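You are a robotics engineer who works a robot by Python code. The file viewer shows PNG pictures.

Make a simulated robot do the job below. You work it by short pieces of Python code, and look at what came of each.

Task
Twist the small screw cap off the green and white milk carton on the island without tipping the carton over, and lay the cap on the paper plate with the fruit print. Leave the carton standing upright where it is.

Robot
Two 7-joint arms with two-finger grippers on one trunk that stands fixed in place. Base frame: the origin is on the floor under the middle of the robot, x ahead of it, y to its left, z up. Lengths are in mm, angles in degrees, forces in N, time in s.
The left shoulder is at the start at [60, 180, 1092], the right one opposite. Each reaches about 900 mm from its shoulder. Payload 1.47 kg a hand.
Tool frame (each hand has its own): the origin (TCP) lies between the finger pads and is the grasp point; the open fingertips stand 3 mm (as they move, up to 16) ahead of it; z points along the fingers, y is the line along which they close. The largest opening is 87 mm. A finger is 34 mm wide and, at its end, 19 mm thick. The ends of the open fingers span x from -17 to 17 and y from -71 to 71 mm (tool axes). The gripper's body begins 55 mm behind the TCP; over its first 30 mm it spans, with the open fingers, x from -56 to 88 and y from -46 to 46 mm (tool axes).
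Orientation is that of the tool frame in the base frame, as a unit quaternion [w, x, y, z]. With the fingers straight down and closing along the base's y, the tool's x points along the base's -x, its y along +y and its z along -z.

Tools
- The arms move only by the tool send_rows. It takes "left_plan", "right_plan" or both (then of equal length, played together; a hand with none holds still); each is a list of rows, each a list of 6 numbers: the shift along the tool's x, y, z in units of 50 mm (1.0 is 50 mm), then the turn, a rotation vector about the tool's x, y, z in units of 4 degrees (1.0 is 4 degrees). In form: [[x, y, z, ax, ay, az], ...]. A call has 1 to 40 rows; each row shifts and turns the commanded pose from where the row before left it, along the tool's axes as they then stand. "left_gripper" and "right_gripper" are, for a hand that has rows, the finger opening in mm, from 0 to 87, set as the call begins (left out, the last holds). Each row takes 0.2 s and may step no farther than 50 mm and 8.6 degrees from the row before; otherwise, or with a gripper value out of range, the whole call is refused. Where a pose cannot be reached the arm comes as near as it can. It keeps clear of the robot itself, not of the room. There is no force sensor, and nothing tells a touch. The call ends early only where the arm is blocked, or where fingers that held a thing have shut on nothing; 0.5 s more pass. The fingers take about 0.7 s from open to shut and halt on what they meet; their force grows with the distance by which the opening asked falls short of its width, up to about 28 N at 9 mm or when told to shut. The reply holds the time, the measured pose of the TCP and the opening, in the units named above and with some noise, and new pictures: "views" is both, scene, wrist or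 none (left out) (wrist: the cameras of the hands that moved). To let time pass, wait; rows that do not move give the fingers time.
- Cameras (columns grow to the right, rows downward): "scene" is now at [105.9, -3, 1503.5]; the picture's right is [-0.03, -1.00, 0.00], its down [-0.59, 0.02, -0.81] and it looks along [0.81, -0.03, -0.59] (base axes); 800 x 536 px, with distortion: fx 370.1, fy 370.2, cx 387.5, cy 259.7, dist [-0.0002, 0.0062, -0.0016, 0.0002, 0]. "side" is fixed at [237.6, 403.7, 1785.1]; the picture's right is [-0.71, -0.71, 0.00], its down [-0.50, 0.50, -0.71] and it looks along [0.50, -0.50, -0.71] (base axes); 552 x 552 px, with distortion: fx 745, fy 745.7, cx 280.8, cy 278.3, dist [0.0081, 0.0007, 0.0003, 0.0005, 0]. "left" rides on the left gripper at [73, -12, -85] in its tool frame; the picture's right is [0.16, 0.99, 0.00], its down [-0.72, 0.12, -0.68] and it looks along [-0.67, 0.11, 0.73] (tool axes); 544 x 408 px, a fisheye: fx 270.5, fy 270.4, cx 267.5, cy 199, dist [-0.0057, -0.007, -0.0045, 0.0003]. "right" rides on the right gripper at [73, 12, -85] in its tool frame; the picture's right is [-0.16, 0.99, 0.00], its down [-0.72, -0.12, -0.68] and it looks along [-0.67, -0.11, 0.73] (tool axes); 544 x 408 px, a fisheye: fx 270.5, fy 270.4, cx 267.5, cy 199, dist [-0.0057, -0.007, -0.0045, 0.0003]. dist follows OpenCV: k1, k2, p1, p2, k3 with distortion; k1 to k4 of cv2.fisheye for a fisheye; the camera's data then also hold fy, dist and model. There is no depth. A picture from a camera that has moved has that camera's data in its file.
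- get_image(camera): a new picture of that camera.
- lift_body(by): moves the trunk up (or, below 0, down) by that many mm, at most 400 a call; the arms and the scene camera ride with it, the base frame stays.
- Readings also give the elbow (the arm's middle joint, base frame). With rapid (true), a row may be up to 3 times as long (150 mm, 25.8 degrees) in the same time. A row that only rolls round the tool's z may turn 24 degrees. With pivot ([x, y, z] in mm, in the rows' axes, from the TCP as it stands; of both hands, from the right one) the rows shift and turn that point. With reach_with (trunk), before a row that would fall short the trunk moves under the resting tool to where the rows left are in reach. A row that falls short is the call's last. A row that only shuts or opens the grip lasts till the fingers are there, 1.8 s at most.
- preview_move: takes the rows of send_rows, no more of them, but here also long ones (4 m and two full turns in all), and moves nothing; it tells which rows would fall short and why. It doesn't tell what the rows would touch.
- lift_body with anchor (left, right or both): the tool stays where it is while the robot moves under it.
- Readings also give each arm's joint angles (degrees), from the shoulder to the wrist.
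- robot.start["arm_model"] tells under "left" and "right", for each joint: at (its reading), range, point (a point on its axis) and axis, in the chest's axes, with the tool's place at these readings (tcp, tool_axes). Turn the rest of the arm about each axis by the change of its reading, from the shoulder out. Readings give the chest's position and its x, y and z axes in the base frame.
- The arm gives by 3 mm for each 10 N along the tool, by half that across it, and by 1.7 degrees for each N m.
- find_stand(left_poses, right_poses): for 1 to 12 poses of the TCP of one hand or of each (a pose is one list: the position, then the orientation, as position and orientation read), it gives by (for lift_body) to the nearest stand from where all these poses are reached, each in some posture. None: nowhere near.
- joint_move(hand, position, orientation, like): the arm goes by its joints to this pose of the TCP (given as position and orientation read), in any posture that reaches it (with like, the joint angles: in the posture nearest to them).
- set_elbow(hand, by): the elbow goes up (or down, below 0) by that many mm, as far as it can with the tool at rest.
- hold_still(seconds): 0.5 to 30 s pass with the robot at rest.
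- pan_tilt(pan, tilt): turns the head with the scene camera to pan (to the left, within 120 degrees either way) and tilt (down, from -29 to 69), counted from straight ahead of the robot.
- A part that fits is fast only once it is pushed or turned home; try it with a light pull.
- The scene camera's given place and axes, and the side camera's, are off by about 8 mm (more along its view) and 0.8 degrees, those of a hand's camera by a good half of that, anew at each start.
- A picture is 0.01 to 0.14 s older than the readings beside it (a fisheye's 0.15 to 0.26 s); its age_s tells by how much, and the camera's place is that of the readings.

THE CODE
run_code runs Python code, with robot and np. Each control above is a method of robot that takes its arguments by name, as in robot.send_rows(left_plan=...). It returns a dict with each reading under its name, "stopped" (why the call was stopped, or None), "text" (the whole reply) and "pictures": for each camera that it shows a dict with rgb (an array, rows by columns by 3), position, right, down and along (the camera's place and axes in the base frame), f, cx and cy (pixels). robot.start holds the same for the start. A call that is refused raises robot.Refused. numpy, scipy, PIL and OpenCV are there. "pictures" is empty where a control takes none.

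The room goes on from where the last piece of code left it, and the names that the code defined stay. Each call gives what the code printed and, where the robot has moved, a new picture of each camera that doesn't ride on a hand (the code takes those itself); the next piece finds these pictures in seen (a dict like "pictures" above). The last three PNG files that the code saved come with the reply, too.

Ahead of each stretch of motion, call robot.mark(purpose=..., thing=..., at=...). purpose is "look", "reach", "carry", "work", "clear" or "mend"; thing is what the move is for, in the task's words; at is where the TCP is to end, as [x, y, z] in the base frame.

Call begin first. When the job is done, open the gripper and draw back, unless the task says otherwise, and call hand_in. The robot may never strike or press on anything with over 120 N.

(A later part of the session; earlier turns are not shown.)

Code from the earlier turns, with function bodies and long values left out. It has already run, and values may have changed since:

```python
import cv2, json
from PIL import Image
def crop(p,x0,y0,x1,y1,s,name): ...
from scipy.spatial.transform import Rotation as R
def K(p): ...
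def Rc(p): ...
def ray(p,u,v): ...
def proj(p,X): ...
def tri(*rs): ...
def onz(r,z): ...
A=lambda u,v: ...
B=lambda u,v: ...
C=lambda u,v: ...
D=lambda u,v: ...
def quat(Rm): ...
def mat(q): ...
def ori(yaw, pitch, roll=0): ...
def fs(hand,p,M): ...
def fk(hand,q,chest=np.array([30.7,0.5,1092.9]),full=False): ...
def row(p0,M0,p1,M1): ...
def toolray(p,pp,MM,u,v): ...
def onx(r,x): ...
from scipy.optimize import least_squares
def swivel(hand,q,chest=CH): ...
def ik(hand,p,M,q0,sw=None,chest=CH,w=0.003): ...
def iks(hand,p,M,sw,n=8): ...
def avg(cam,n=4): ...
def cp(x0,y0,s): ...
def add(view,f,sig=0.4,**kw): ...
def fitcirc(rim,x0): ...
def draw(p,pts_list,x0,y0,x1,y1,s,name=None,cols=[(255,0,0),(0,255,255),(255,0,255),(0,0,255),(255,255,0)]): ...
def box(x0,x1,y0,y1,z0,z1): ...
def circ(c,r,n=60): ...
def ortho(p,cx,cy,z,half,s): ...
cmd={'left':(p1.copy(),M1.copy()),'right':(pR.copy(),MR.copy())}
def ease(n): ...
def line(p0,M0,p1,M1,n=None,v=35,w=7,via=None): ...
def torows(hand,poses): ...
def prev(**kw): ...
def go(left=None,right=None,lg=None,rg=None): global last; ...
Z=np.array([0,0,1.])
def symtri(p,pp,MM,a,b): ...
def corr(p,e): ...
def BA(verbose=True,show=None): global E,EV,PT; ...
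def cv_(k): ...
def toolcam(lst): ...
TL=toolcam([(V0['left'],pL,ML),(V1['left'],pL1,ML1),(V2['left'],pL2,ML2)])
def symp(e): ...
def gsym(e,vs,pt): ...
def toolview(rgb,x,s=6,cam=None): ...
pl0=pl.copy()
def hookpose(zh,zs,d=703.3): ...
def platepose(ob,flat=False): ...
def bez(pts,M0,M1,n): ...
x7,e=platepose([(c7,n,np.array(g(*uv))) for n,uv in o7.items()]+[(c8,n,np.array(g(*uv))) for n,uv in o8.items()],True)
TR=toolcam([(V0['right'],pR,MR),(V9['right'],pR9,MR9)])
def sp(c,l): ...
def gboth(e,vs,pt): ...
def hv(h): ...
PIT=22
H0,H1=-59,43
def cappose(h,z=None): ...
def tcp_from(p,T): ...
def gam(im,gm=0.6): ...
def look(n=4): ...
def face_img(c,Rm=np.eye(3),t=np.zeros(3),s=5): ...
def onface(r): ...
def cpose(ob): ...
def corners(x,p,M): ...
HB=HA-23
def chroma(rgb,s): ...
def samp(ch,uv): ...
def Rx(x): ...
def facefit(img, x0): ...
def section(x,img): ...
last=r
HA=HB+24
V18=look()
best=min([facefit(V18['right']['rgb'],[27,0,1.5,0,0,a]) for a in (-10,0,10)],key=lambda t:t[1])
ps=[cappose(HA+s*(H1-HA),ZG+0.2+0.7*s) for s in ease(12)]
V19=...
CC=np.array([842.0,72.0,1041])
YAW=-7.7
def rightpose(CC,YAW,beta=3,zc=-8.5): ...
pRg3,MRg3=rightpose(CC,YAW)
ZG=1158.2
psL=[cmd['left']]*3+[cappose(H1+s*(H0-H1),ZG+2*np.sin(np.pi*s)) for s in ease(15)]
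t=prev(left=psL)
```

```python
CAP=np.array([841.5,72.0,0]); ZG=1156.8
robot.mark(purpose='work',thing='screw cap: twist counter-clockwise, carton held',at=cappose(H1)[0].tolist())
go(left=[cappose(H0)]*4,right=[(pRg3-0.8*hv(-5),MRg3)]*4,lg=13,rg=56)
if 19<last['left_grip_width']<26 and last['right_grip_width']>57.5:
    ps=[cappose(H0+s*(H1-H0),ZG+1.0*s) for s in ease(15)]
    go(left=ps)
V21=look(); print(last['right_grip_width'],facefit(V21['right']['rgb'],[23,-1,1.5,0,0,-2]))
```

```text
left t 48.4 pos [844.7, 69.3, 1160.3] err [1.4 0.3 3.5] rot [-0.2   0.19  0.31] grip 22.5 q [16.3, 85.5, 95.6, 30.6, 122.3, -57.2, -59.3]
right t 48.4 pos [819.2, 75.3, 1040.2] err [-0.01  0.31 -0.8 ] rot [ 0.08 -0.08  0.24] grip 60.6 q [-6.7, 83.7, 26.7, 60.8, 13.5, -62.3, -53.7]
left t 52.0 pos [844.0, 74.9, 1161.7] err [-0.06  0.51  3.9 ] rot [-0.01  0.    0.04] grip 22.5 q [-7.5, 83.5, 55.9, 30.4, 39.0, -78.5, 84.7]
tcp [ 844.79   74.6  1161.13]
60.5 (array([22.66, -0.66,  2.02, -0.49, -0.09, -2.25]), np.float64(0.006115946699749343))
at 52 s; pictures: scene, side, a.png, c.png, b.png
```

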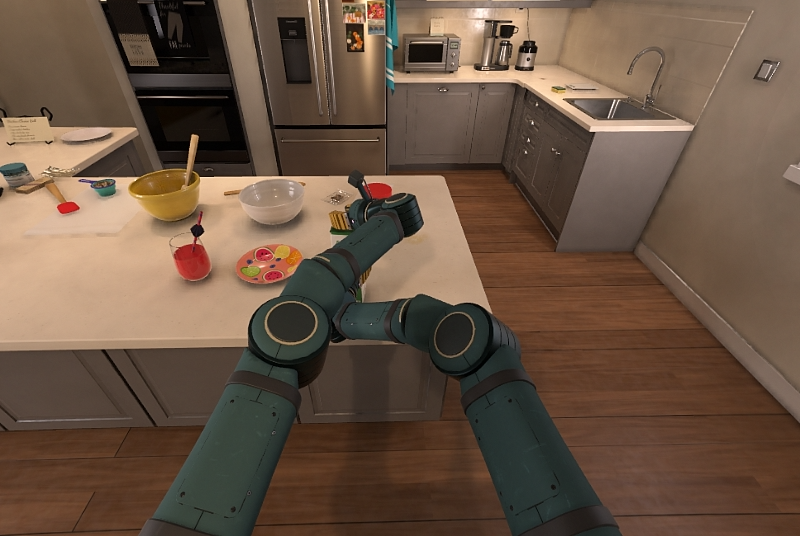

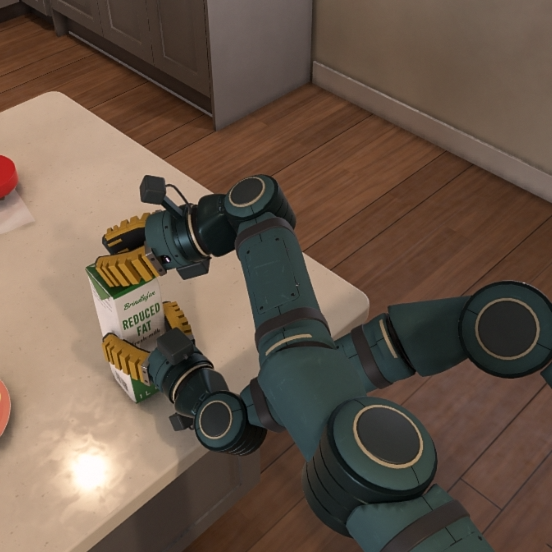

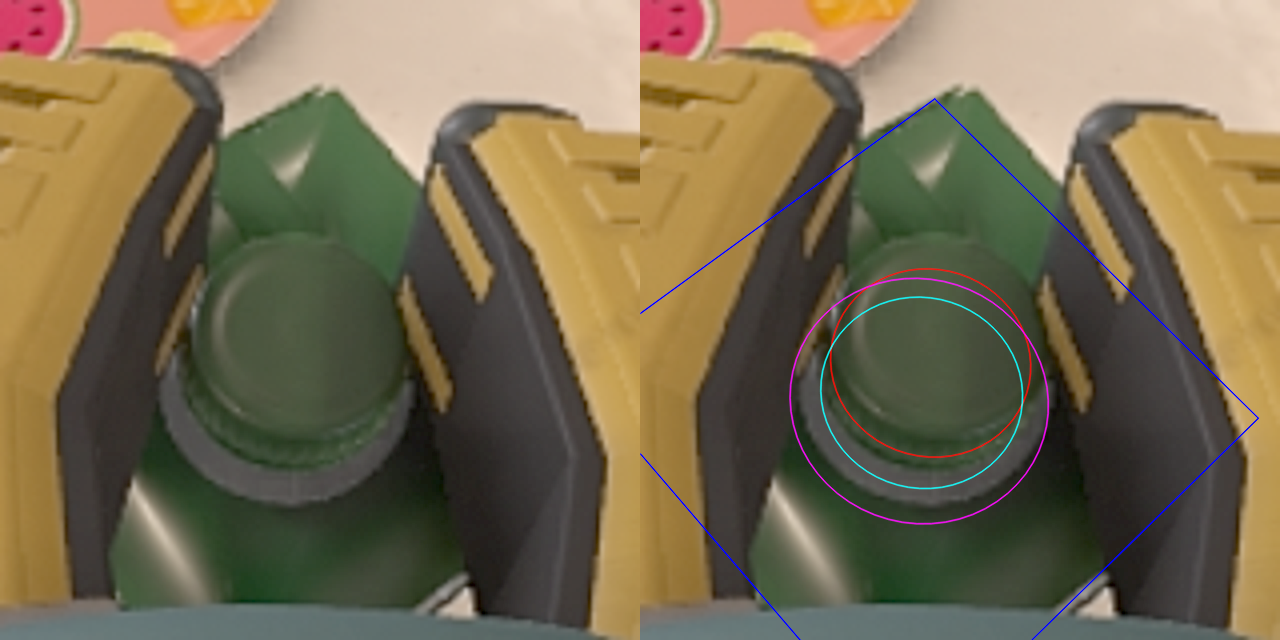

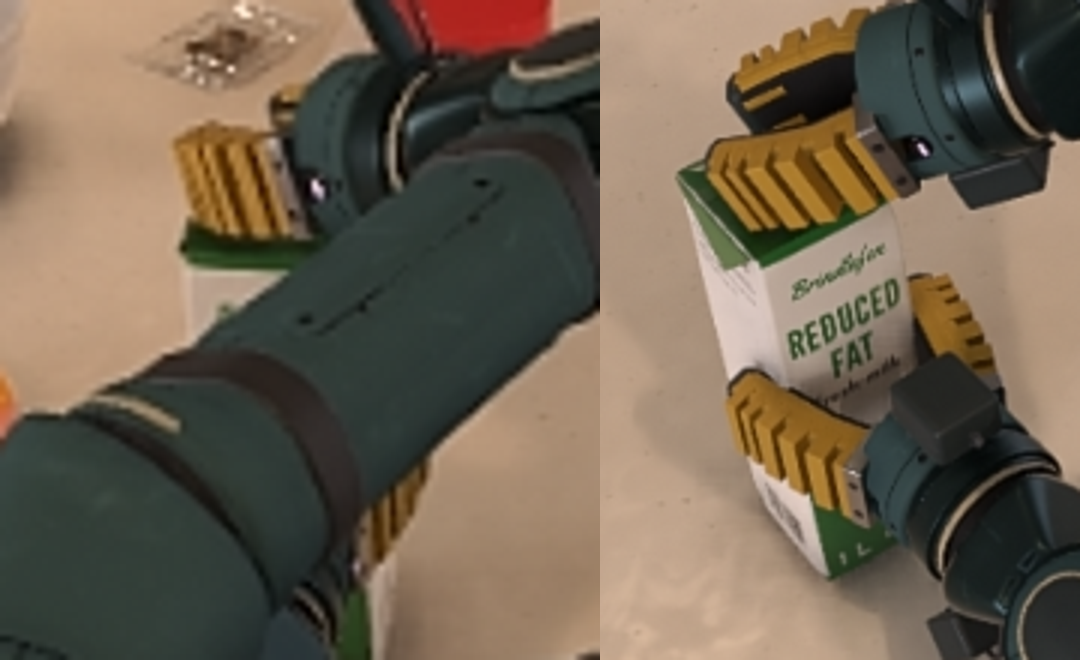

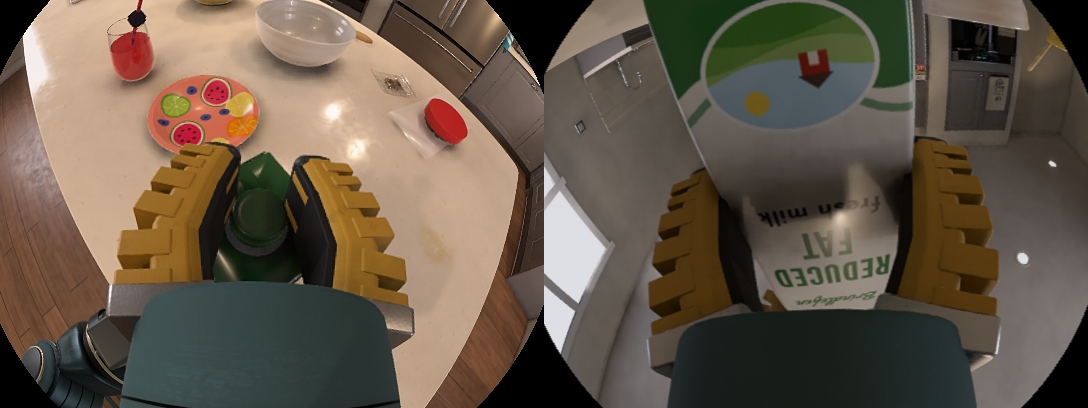

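```python
def sync(V=None):
    p,M=np.array(last['left_position']),mat(last['left_orientation'])
    q=tcp_from(V['left'] if V else avg('left',1),TL)[0]
    cmd['left']=((p+q)/2,M)
def stroke(z,rise=1.2):
    sync(); p0,M0=cmd['left']; d=p0-cappose(H1,z)[0]
    robot.mark(purpose='work',thing='screw cap: let go and swing back for the next stroke',at=cappose(H0,z)[0].tolist())
    ps=[cmd['left']]*2+[(cappose(H1+s*(H0-H1),z+1.0*np.sin(np.pi*s))[0]+d*(1-s),ori(H1+s*(H0-H1),PIT)) for s in ease(15)]
    if go(left=ps,lg=38)['stopped']: return
    robot.mark(purpose='work',thing='screw cap: twist counter-clockwise, carton held',at=cappose(H1,z+rise)[0].tolist())
    go(left=[cmd['left']],lg=13)
    if not 19<last['left_grip_width']<26: print('grip?'); return
    sync(); d=cmd['left'][0]-cappose(H0,z)[0]; print('offset',d)
    go(left=[(cappose(H0+s*(H1-H0),z+rise*s)[0]+d*[1-s,1-s,1],ori(H0+s*(H1-H0),PIT)) for s in ease(15)])
stroke(1159.0)
V22=look(); print(last['right_grip_width'],facefit(V22['right']['rgb'],[23,-1,1.5,0,0,-2]))
Image.fromarray(np.hstack([gam(draw(V['left'],[],220,140,300,275,5)) for V in (V19,V21,V22)])).save('b.png')
```

```text
left t 56.4 pos [843.8, 69.7, 1158.8] err [ 0.5  0.7 -0.2] rot [ 0.02 -0.01  0.07] grip 40.2 q [16.5, 85.2, 94.1, 30.9, 123.8, -56.7, -59.8]
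left t 57.1 pos [844.0, 70.2, 1159.0] err [0.7 1.2 0. ] rot [ 0.02 -0.01  0.07] grip 23.2 q [16.5, 85.2, 94.1, 30.8, 123.8, -56.7, -59.8]
offset [0.2  0.89 0.47]
left t 60.8 pos [844.3, 72.5, 1159.1] err [ 0.24 -1.89 -1.57] rot [-0.    0.17 -0.06] grip 22.5 q [-9.4, 81.6, 45.6, 30.2, 48.6, -76.4, 86.5]
tcp [ 845.21   72.49 1160.07]
60.4 (array([22.97, -0.66,  1.99, -0.33,  0.12, -2.33]), np.float64(0.0061085435408472395))
at 61 s; pictures: scene, side, a.png, c.png, b.png
```

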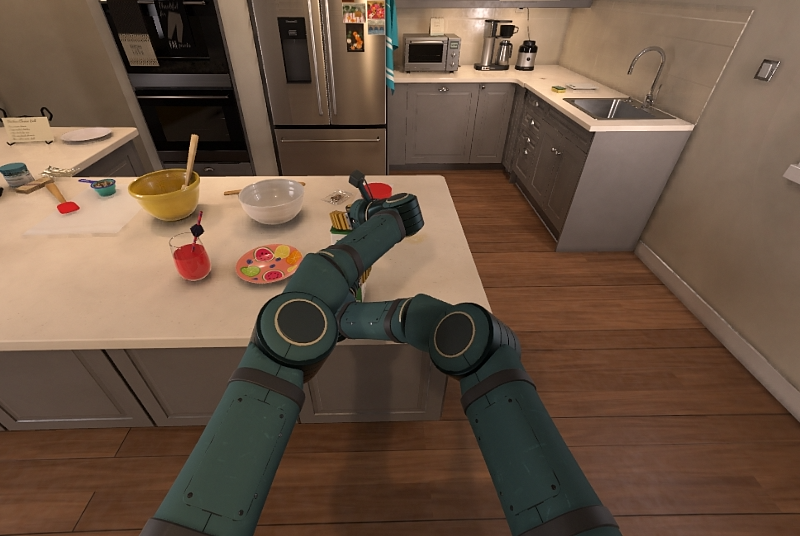

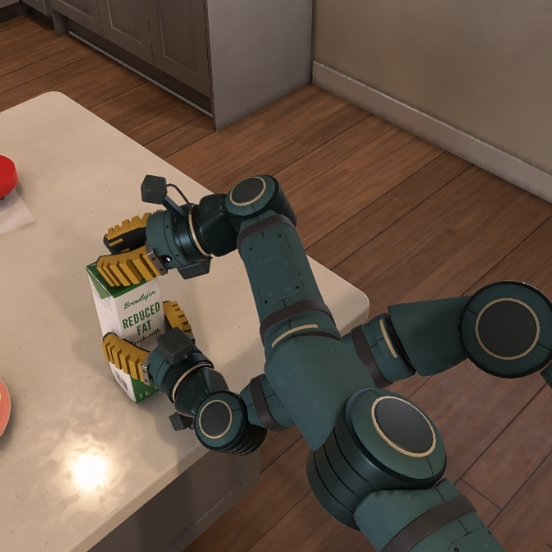

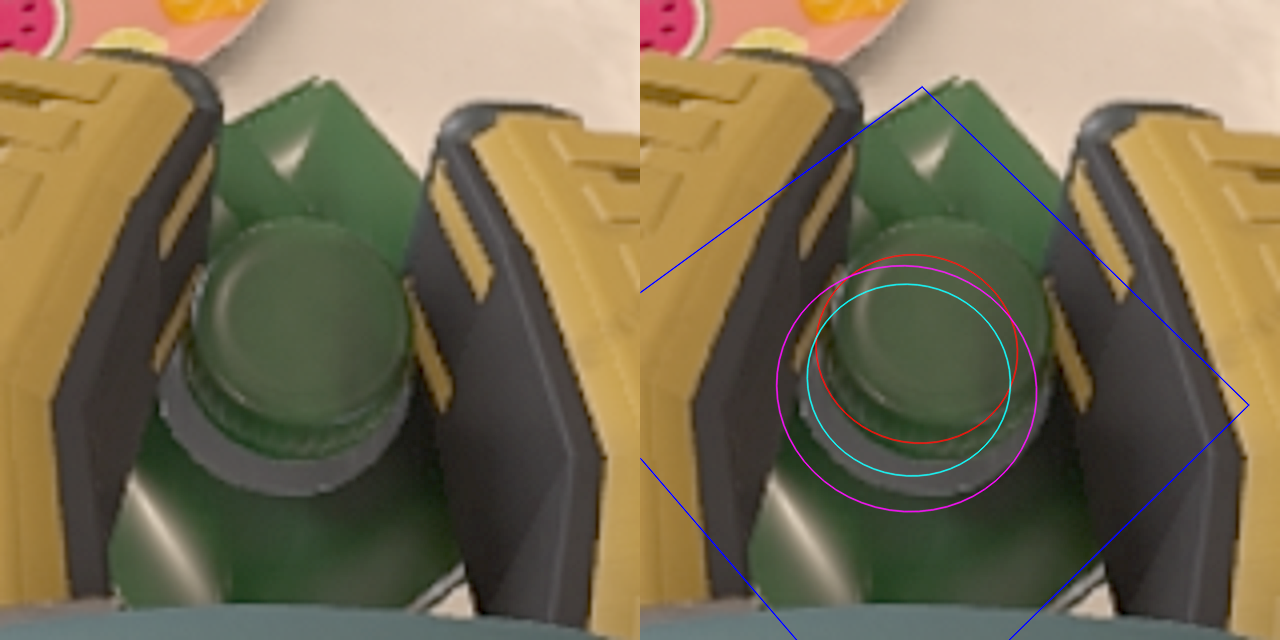

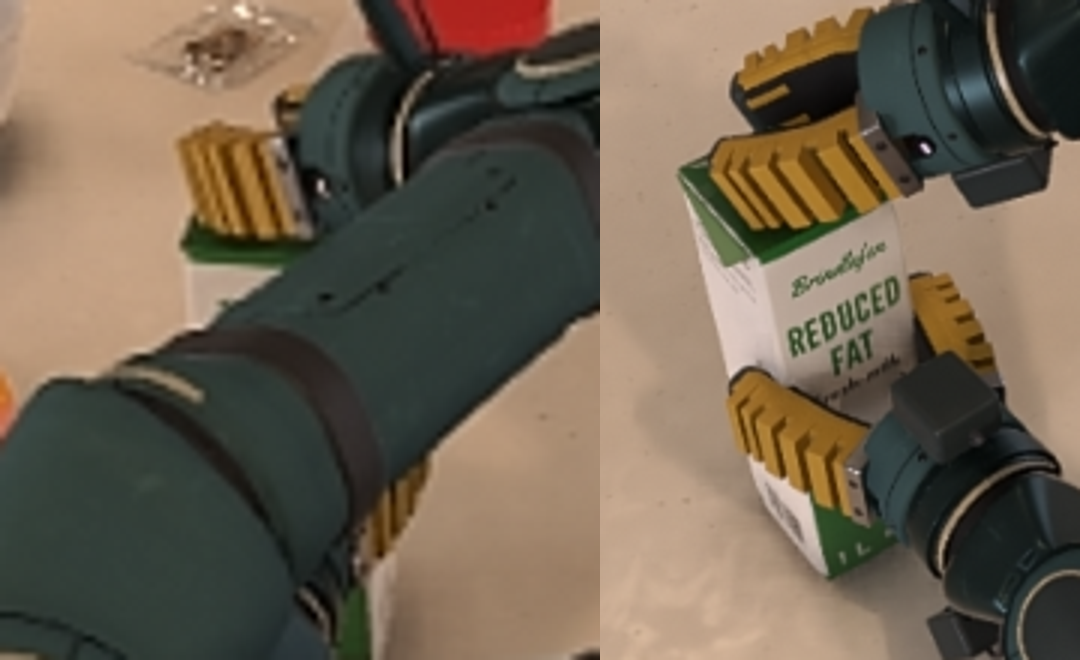

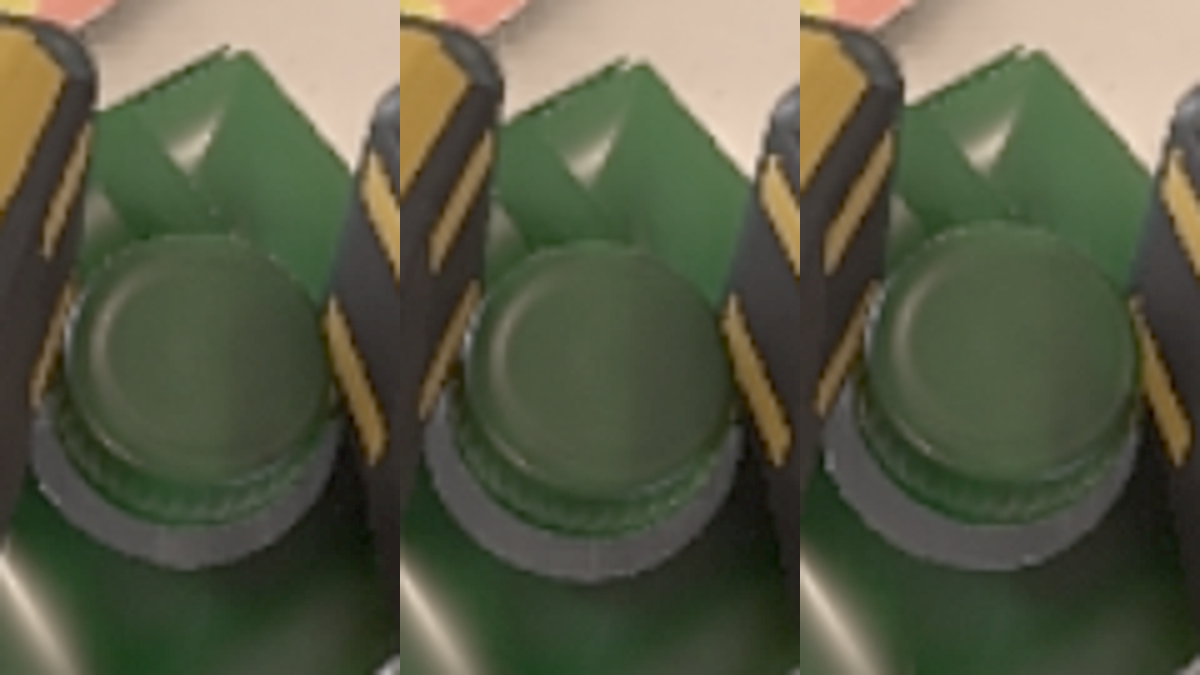

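```python
def pull(dz=4):
    sync(); p0,M0=cmd['left']
    robot.mark(purpose='work',thing='screw cap: light pull to see whether it is free',at=(p0+dz*Z).tolist())
    go(left=[(p0+dz*s*Z,M0) for s in (.3,.7,1,1)])
pull()
V23=look(); print(last['right_grip_width'],facefit(V23['right']['rgb'],[23,-1,1.5,0,0,-2]))
Image.fromarray(np.hstack([gam(draw(V['left'],[],200,130,320,290,5)) for V in (V22,V23)])).save('b.png')
Image.fromarray(np.hstack([draw(V['side'],[],75,210,195,410,5) for V in (V22,V23)])).save('c.png')
```

```text
left t 61.7 pos [844.1, 75.1, 1162.7] err [-0.66  2.61 -0.89] rot [-0.06  0.15 -0.01] grip 22.5 q [-9.4, 81.3, 45.8, 30.4, 48.9, -76.6, 86.2]
tcp [ 844.64   71.99 1162.59]
61.1 (array([22.92, -0.71,  2.06, -0.27, -0.01, -2.46]), np.float64(0.006251213698271474))
at 62 s; pictures: scene, side, a.png, b.png, c.png
```

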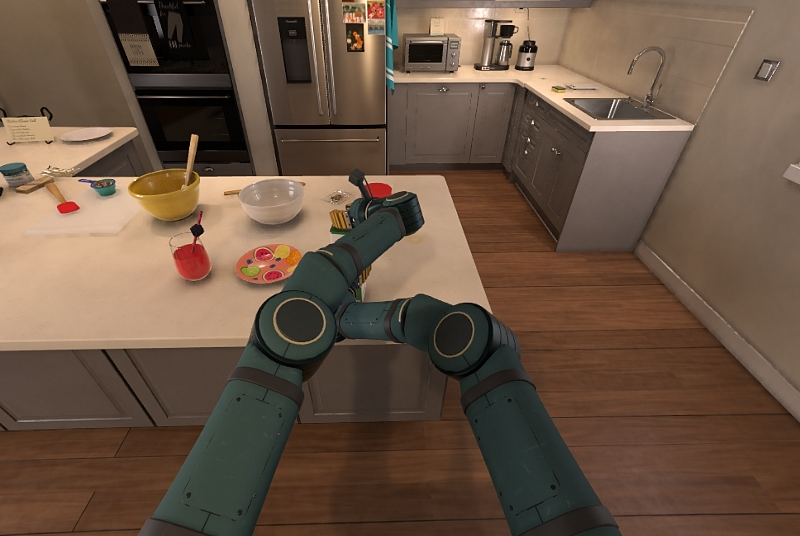

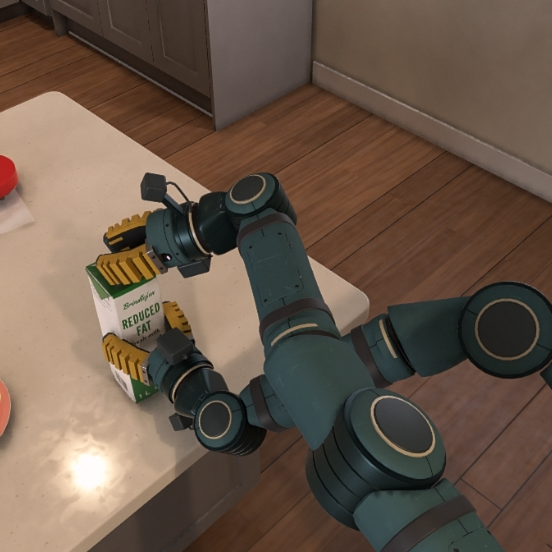

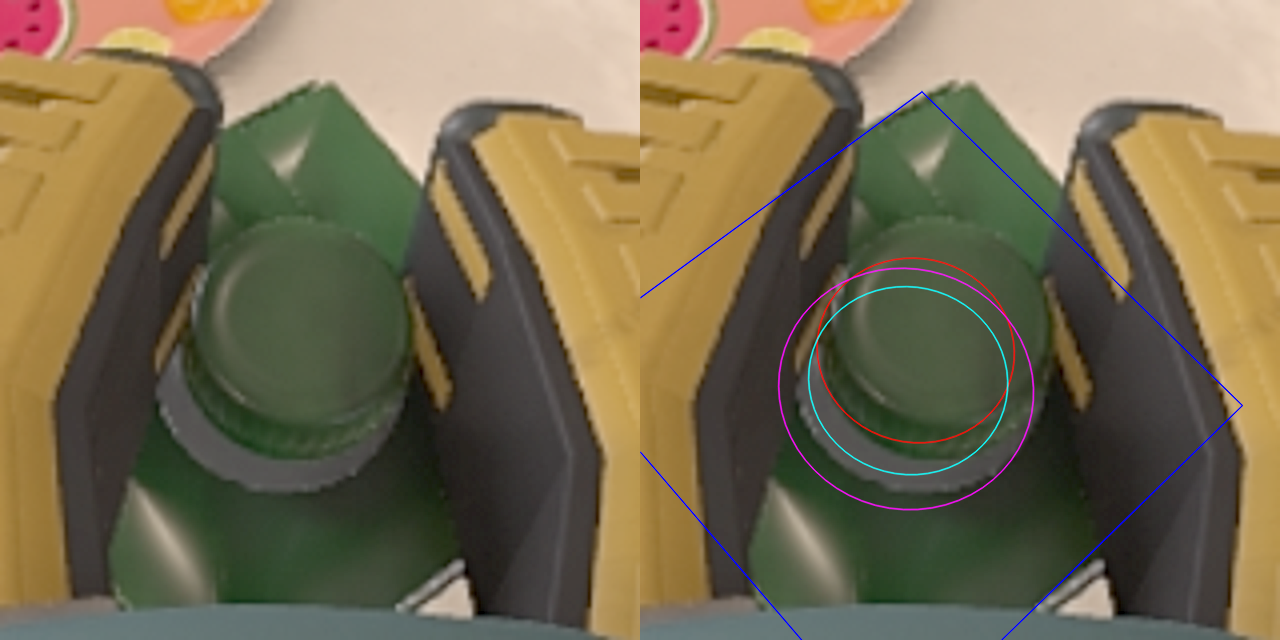

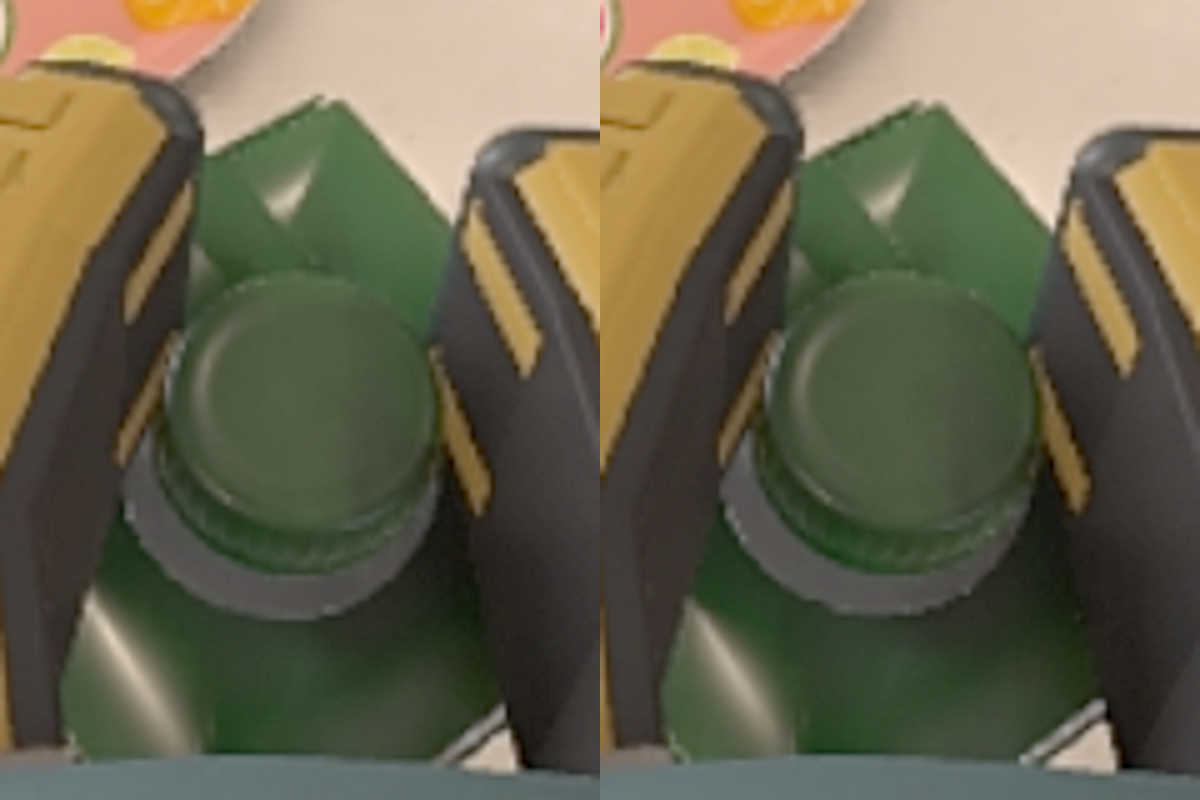

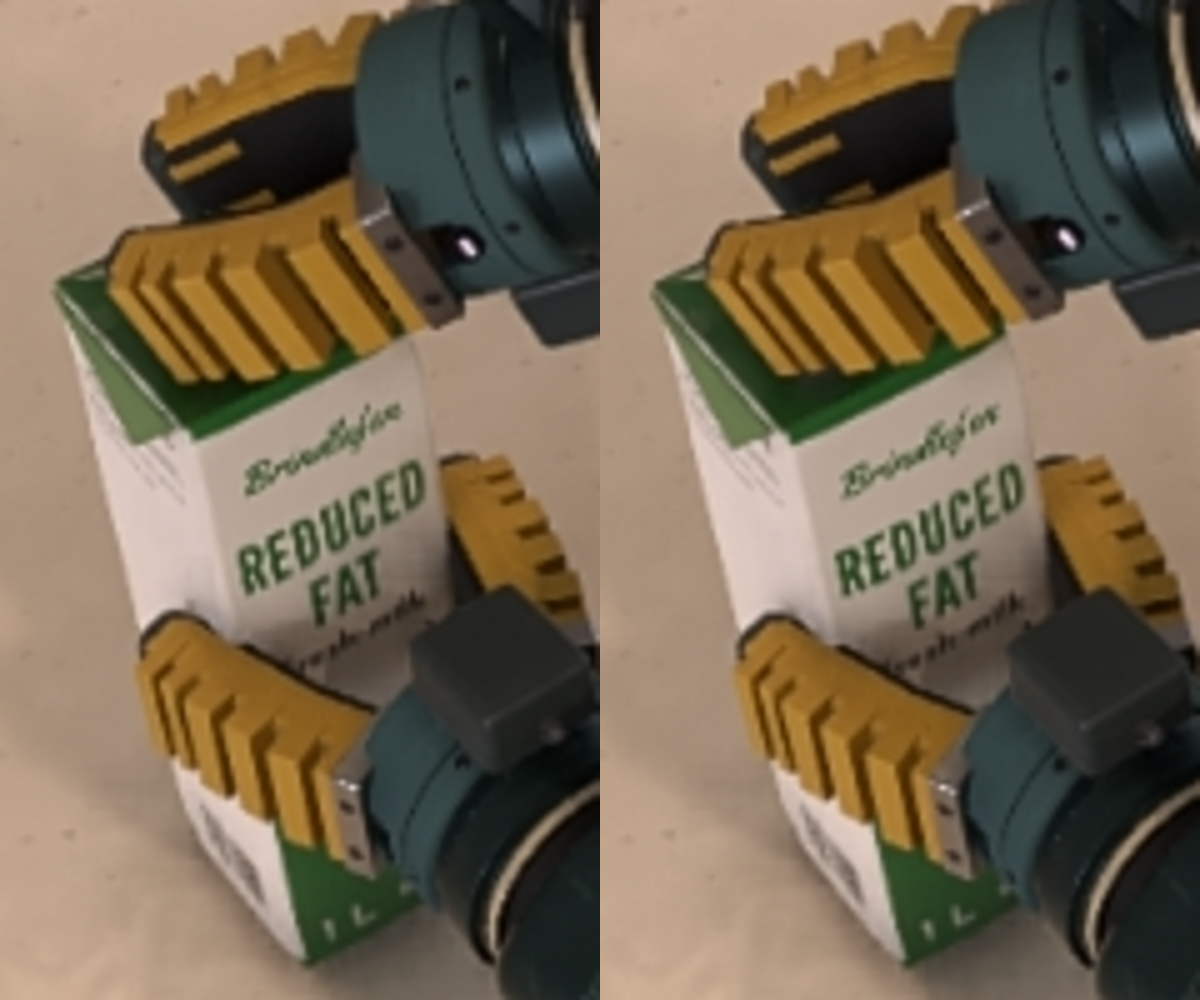

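```python
p0,M0=cmd['left']
PC=np.array([pl0[0]+x7[0],pl0[1]+x7[1],0]); print(PC)
robot.mark(purpose='carry',thing='screw cap to the paper plate',at=[917,310,938])
go(left=line(p0,M0,p0+26*Z,M0,n=5))
V24=look(); print(last['right_grip_width'],facefit(V24['right']['rgb'],[23,-1,1.5,0,0,-2]))
Image.fromarray(np.hstack([draw(V['side'],[],75,190,195,410,5) for V in (V23,V24)])).save('c.png')
```

```text
[974.78 318.73   0.  ]
left t 63.2 pos [844.9, 73.1, 1189.2] err [ 0.14  0.61 -0.39] rot [-0.06  0.15 -0.01] grip 29.4 q [-11.3, 80.5, 46.4, 26.8, 49.8, -76.4, 82.7]
tcp [ 845.3    72.25 1188.84]
60.7 (array([22.93, -0.71,  2.07, -0.27, -0.04, -2.54]), np.float64(0.006405894757220352))
at 63 s; pictures: scene, side, a.png, b.png, c.png
```

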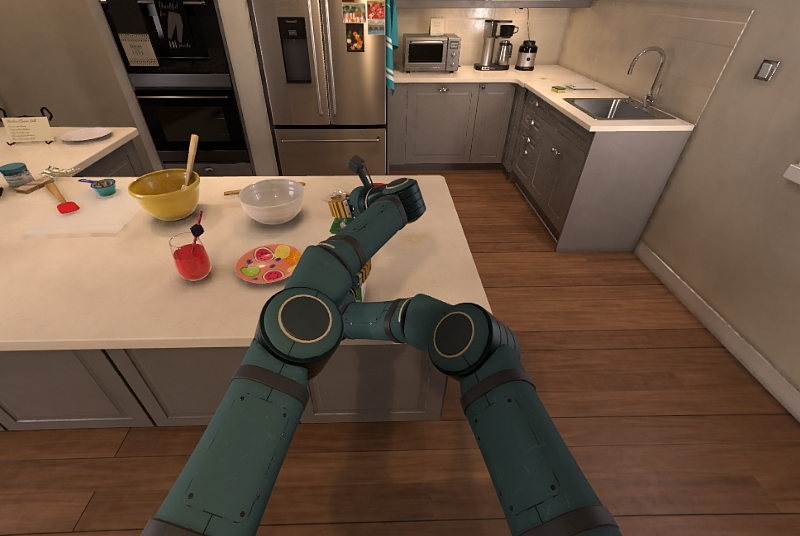

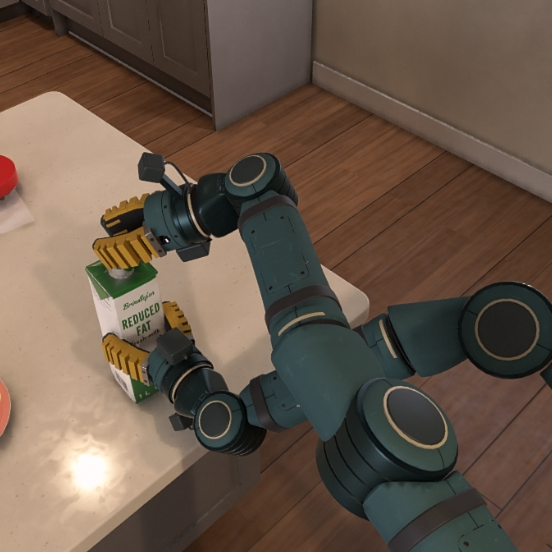

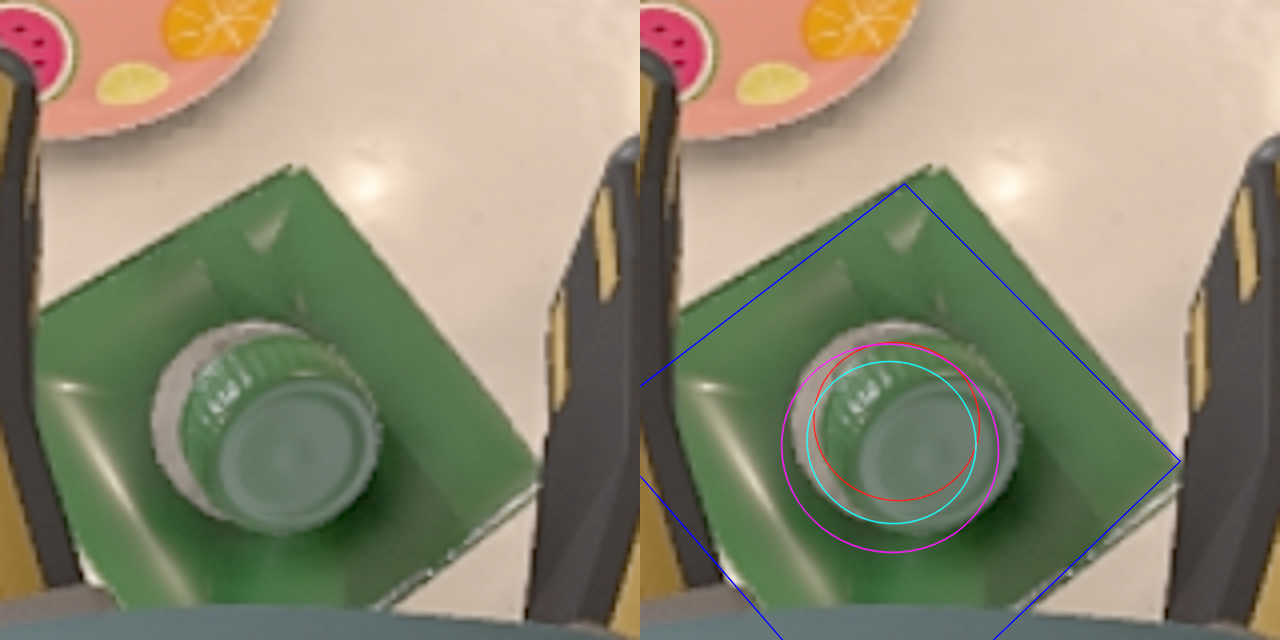

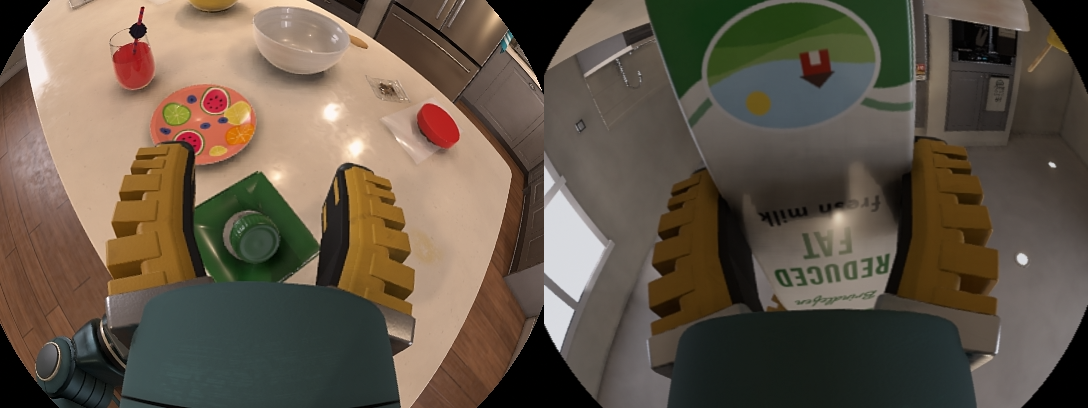

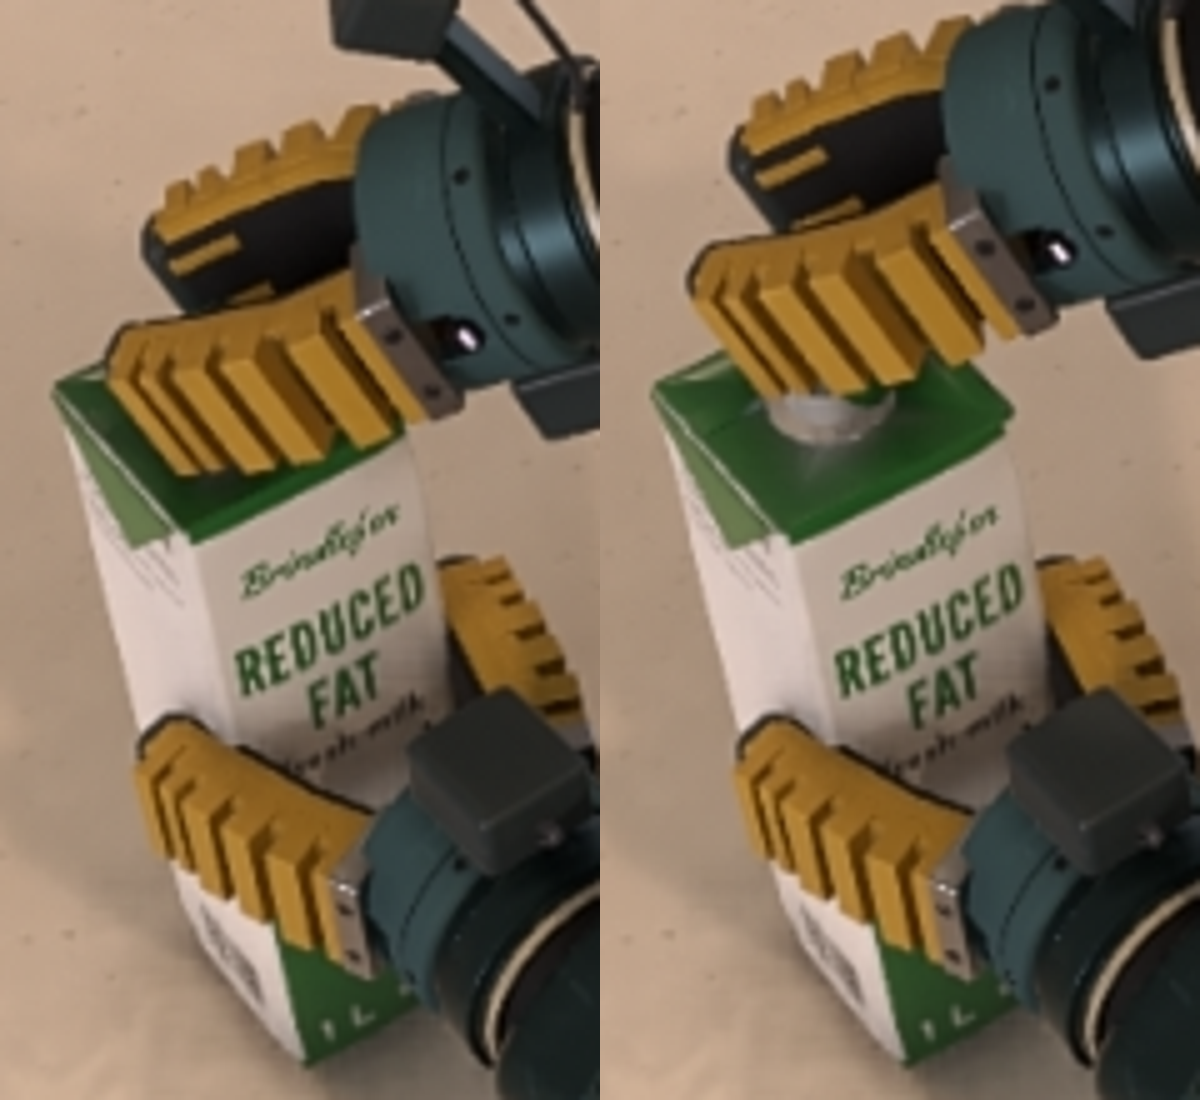

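```python
print(last['text'])
robot.mark(purpose='mend',thing='screw cap, fallen back onto the neck',at=[844,73,1163])
go(left=[cmd['left']]*3,lg=48)
print(last['text'])
V25=look(6)
Image.fromarray(gam(draw(V25['left'],[],210,195,295,280,12))).save('a.png')
Image.fromarray(np.hstack([gam(draw(V25['side'],[],85,235,165,305,8)),gam(draw(V25['scene'],[],325,205,365,240,16))])).save('c.png')
```

```text
t: 63.2
left_position: [844.9, 73.1, 1189.2]
left_orientation: [-0.205, 0.773, 0.303, 0.518]
left_grip_width: 29.4
left_joint angles: [-11.3, 80.5, 46.4, 26.8, 49.8, -76.4, 82.7]
left_elbow: [411.2, 98.0, 1240.1]
right_position: [819.6, 75.3, 1041.7]
right_orientation: [0.707, 0.029, 0.706, -0.029]
right_grip_width: 60.7
right_joint angles: [-6.8, 83.7, 26.6, 60.8, 13.6, -62.4, -53.7]
right_elbow: [422.0, -123.9, 1198.1]
left joints allow a turn about the tool's z of: [250.0, -90.0]
trunk travel left (down, up): [-172.0, 58.0]
chest position: [30.3, -0.6, 1172.5]
chest axes: [[1.0, 0.0, 0.0], [0.0, 1.0, 0.0], [0.0, 0.0, 1.0]]
head pan, tilt: [-1.8, 36.0]
left t 64.4 pos [845.0, 73.0, 1189.1] err [ 0.24  0.51 -0.49] rot [-0.06  0.15 -0.01] grip 49.4 q [-11.3, 80.6, 46.4, 26.8, 49.8, -76.4, 82.7]
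t: 64.4
left_position: [845.0, 73.0, 1189.1]
left_orientation: [-0.205, 0.773, 0.303, 0.518]
left_grip_width: 49.4
left_joint angles: [-11.3, 80.6, 46.4, 26.8, 49.8, -76.4, 82.7]
left_elbow: [411.2, 98.0, 1240.1]
right_position: [819.6, 75.3, 1041.7]
right_orientation: [0.707, 0.029, 0.706, -0.027]
right_grip_width: 60.7
right_joint angles: [-6.8, 83.7, 26.6, 60.8, 13.6, -62.4, -53.7]
right_elbow: [422.0, -123.9, 1198.1]
left joints allow a turn about the tool's z of: [250.0, -90.0]
trunk travel left (down, up): [-172.0, 58.0]
chest position: [30.3, -0.7, 1172.5]
chest axes: [[1.0, 0.0, 0.0], [0.0, 1.0, 0.0001], [0.0, -0.0001, 1.0]]
head pan, tilt: [-1.8, 36.0]
tcp [ 845.3    72.16 1188.74]
at 64 s; pictures: scene, side, b.png, a.png, c.png
```

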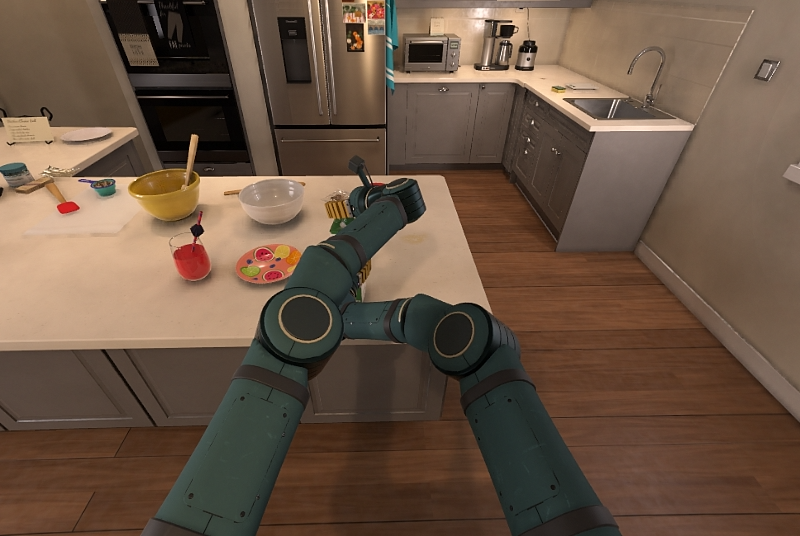

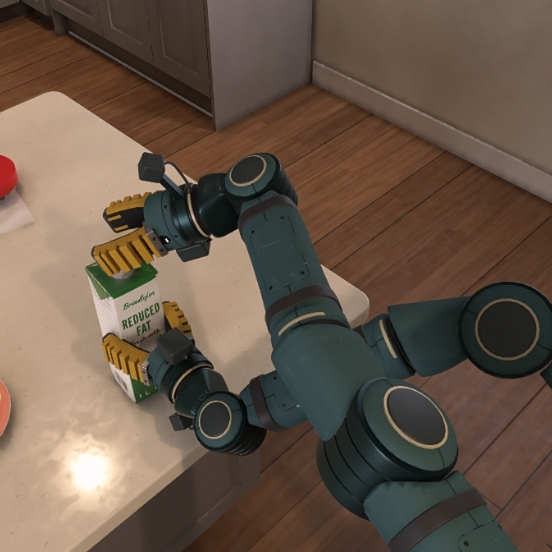

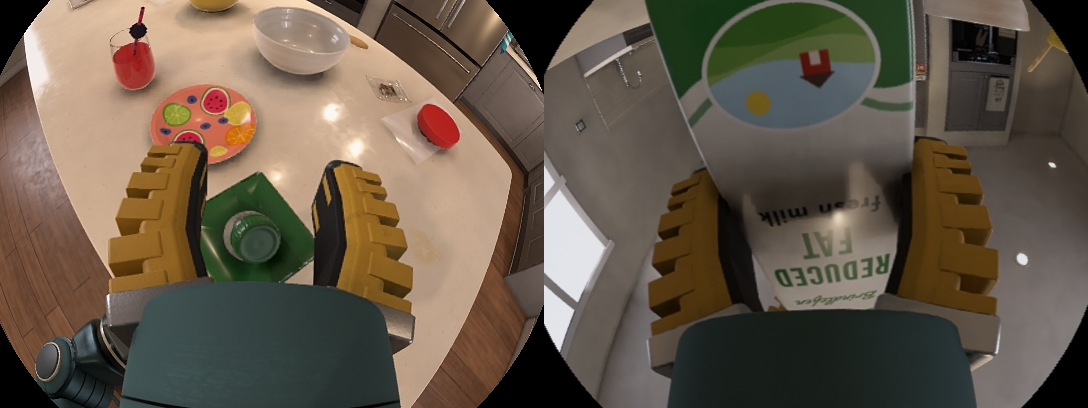

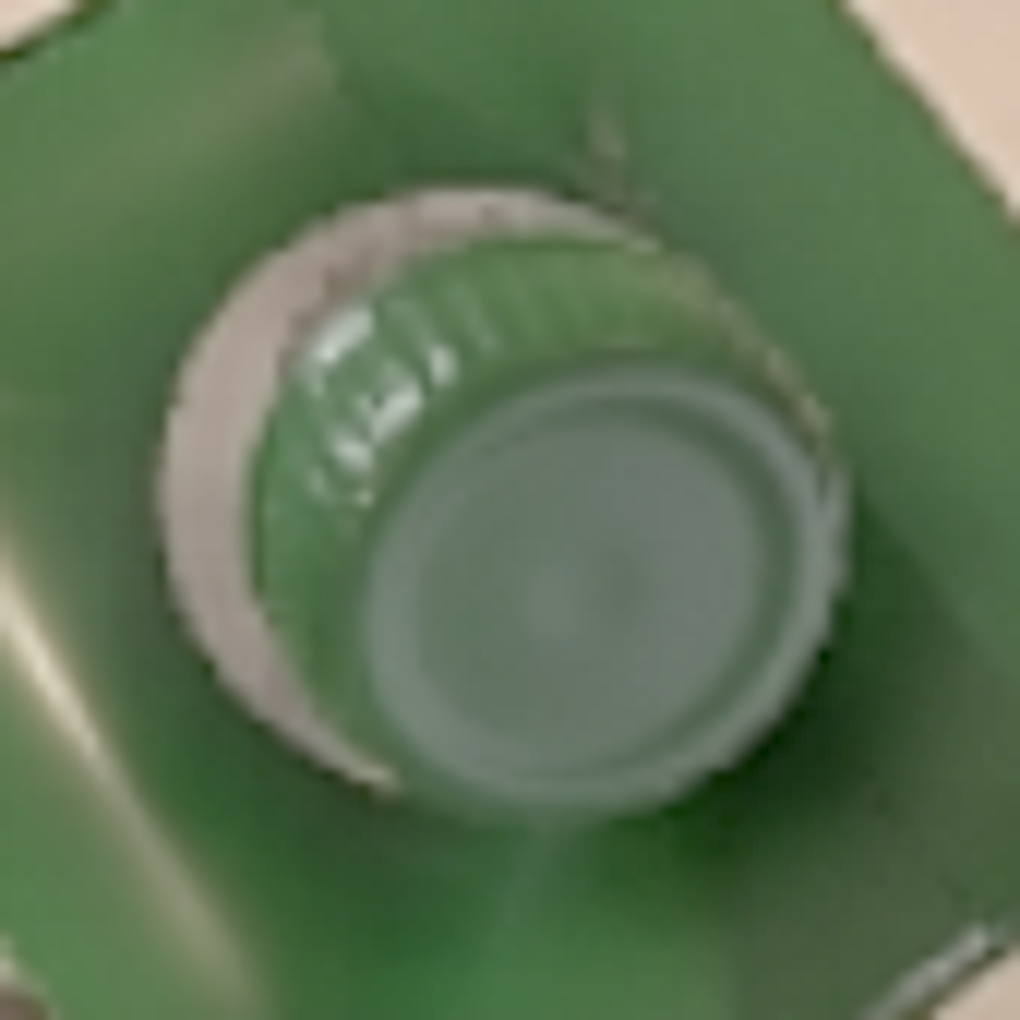

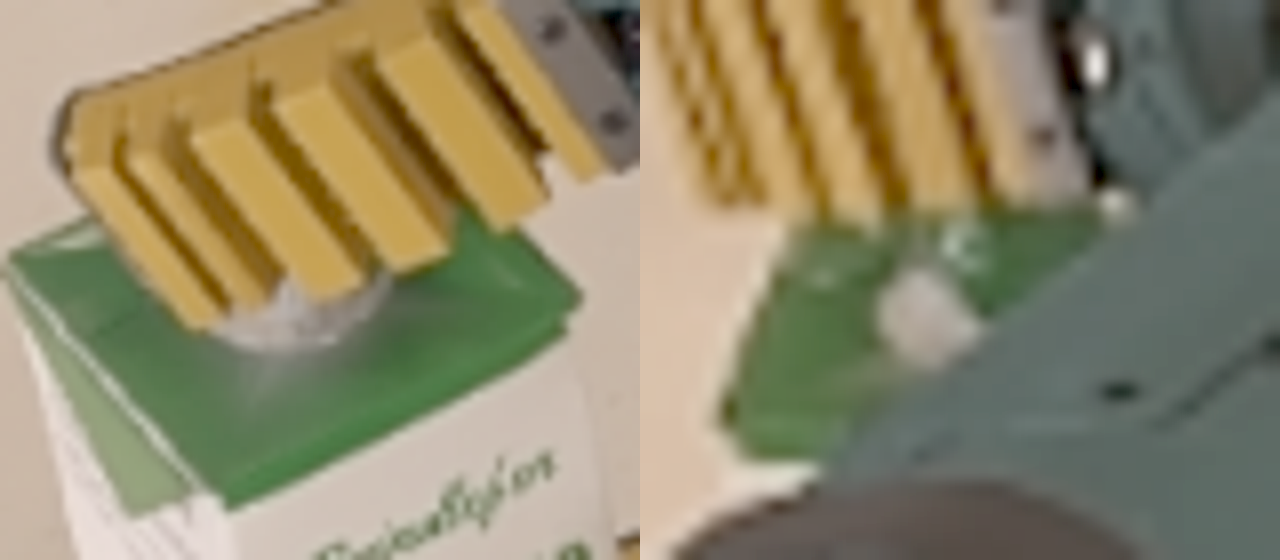

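```python
for V in (V22,V23,V24,V25):
    a=V['left']['rgb'].astype(float); 
    s=cv2.phaseCorrelate(V22['left']['rgb'][330:408,100:200,0].astype(np.float32),V['left']['rgb'][330:408,100:200,0].astype(np.float32))
    print(s, [int(np.abs(np.diff(a[360:408,u,2])).argmax())+360 for u in (135,150,385)],[int(np.abs(np.diff(a[270:300,u,2])).argmax())+270 for u in (255,275)])
cl=corr(V25['left'],E['left']); fz=cp(210,195,12)
fl=[(157,500),(175,390),(250,270),(370,200),(480,186),(600,215),(190,630),(260,720),(360,782)]
Xf=np.array([onz(ray(cl,*fz(*u)),1135.5) for u in fl])
s=least_squares(lambda x:np.linalg.norm(Xf[:,:2]-x[:2],axis=1)-x[2],[841,72,16]); print('flange',s.x); NK=s.x[:2]
top=[(365,630),(400,500),(500,405),(640,365),(770,405),(845,500),(835,620),(760,730),(640,805),(530,810),(410,750)]
bot=[(252,520),(275,400),(340,310),(430,255),(540,235),(650,248)]
def onpl(r,c,n): o,d=r; return o+d*((c-o)@n)/(d@n)
def nrm(x): n=np.array([x[3],x[4],1.]); return n/np.linalg.norm(n)
for rb in (12.7,13,13.3):
  for hh in (10,11):
    def fc(x):
        n=nrm(x); c=x[:3]
        return [np.linalg.norm(onpl(ray(cl,*fz(*u)),c+hh/2*n,n)-c-hh/2*n)-x[5] for u in top]+[np.linalg.norm(onpl(ray(cl,*fz(*u)),c-hh/2*n,n)-c+hh/2*n)-rb for u in bot]+[((c-hh/2*n)[2]+(rb-1.5)*np.hypot(*n[:2])-1147.5)/5]
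    s=least_squares(fc,[841,70,1148,0,-.4,11.5]); n=nrm(s.x); print(rb,hh,s.x,s.fun.std(),'tilt',np.degrees(np.arccos(n[2])),'dir',np.degrees(np.arctan2(n[1],n[0])))
    if rb==13 and hh==11: cC,cN=s.x[:3].copy(),n
def capmodel(c,n,r=13,h=11):
    Rm=R.align_vectors([n],[[0,0,1]])[0].as_matrix(); return [c+circ([0,0,h/2],r-1.2)@Rm.T,c+circ([0,0,-h/2],r)@Rm.T]
Image.fromarray(np.hstack([gam(draw(cl,capmodel(cC,cN),210,195,290,275,8)),gam(draw(corr(V25['scene'],E['scene']),capmodel(cC,cN)+[circ([*NK,1135.5],16.3)],325,202,365,242,16))])).save('a.png')
Image.fromarray(np.hstack([gam(draw(V['left'],[],90,250,430,408,2)) for V in (V22,V25)])).save('b.png')
```

```text
((0.0, 0.0), 1.0) [397, 400, 401] [280, 281]
((0.6366888756362243, -3.7613879627544904), 0.5508602137565612) [397, 400, 404] [280, 281]
((0.9733210752654031, -0.06431305329269321), 0.24435661852359772) [397, 400, 401] [280, 281]
((0.9136125119289034, 0.01861542167311825), 0.24675542402267456) [397, 400, 404] [280, 281]
flange [842.51  71.47  16.35]
12.7 10 [ 839.05   64.1  1152.74   -0.35   -0.93   11.06] 0.5546391804927707 tilt 44.66844579889052 dir -110.48977267754495
12.7 11 [ 839.67   64.61 1150.54   -0.35   -0.95   11.26] 0.4339652312643726 tilt 45.40671232941825 dir -110.1782386040568
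13 10 [ 839.44   64.22 1151.28   -0.35   -0.92   11.16] 0.49705910549915916 tilt 44.379259417818616 dir -110.68454707811641
13 11 [ 840.05   64.72 1149.13   -0.35   -0.94   11.35] 0.37979756515890134 tilt 45.030292883673326 dir -110.38097345049323
13.3 10 [ 839.83   64.34 1149.83   -0.35   -0.91   11.25] 0.44279658749302137 tilt 44.10421822121152 dir -110.88681773648165
13.3 11 [ 840.43   64.83 1147.72   -0.35   -0.92   11.43] 0.3310655879015206 tilt 44.65107991391578 dir -110.59652588161357
at 64 s; pictures: a.png, b.png
```

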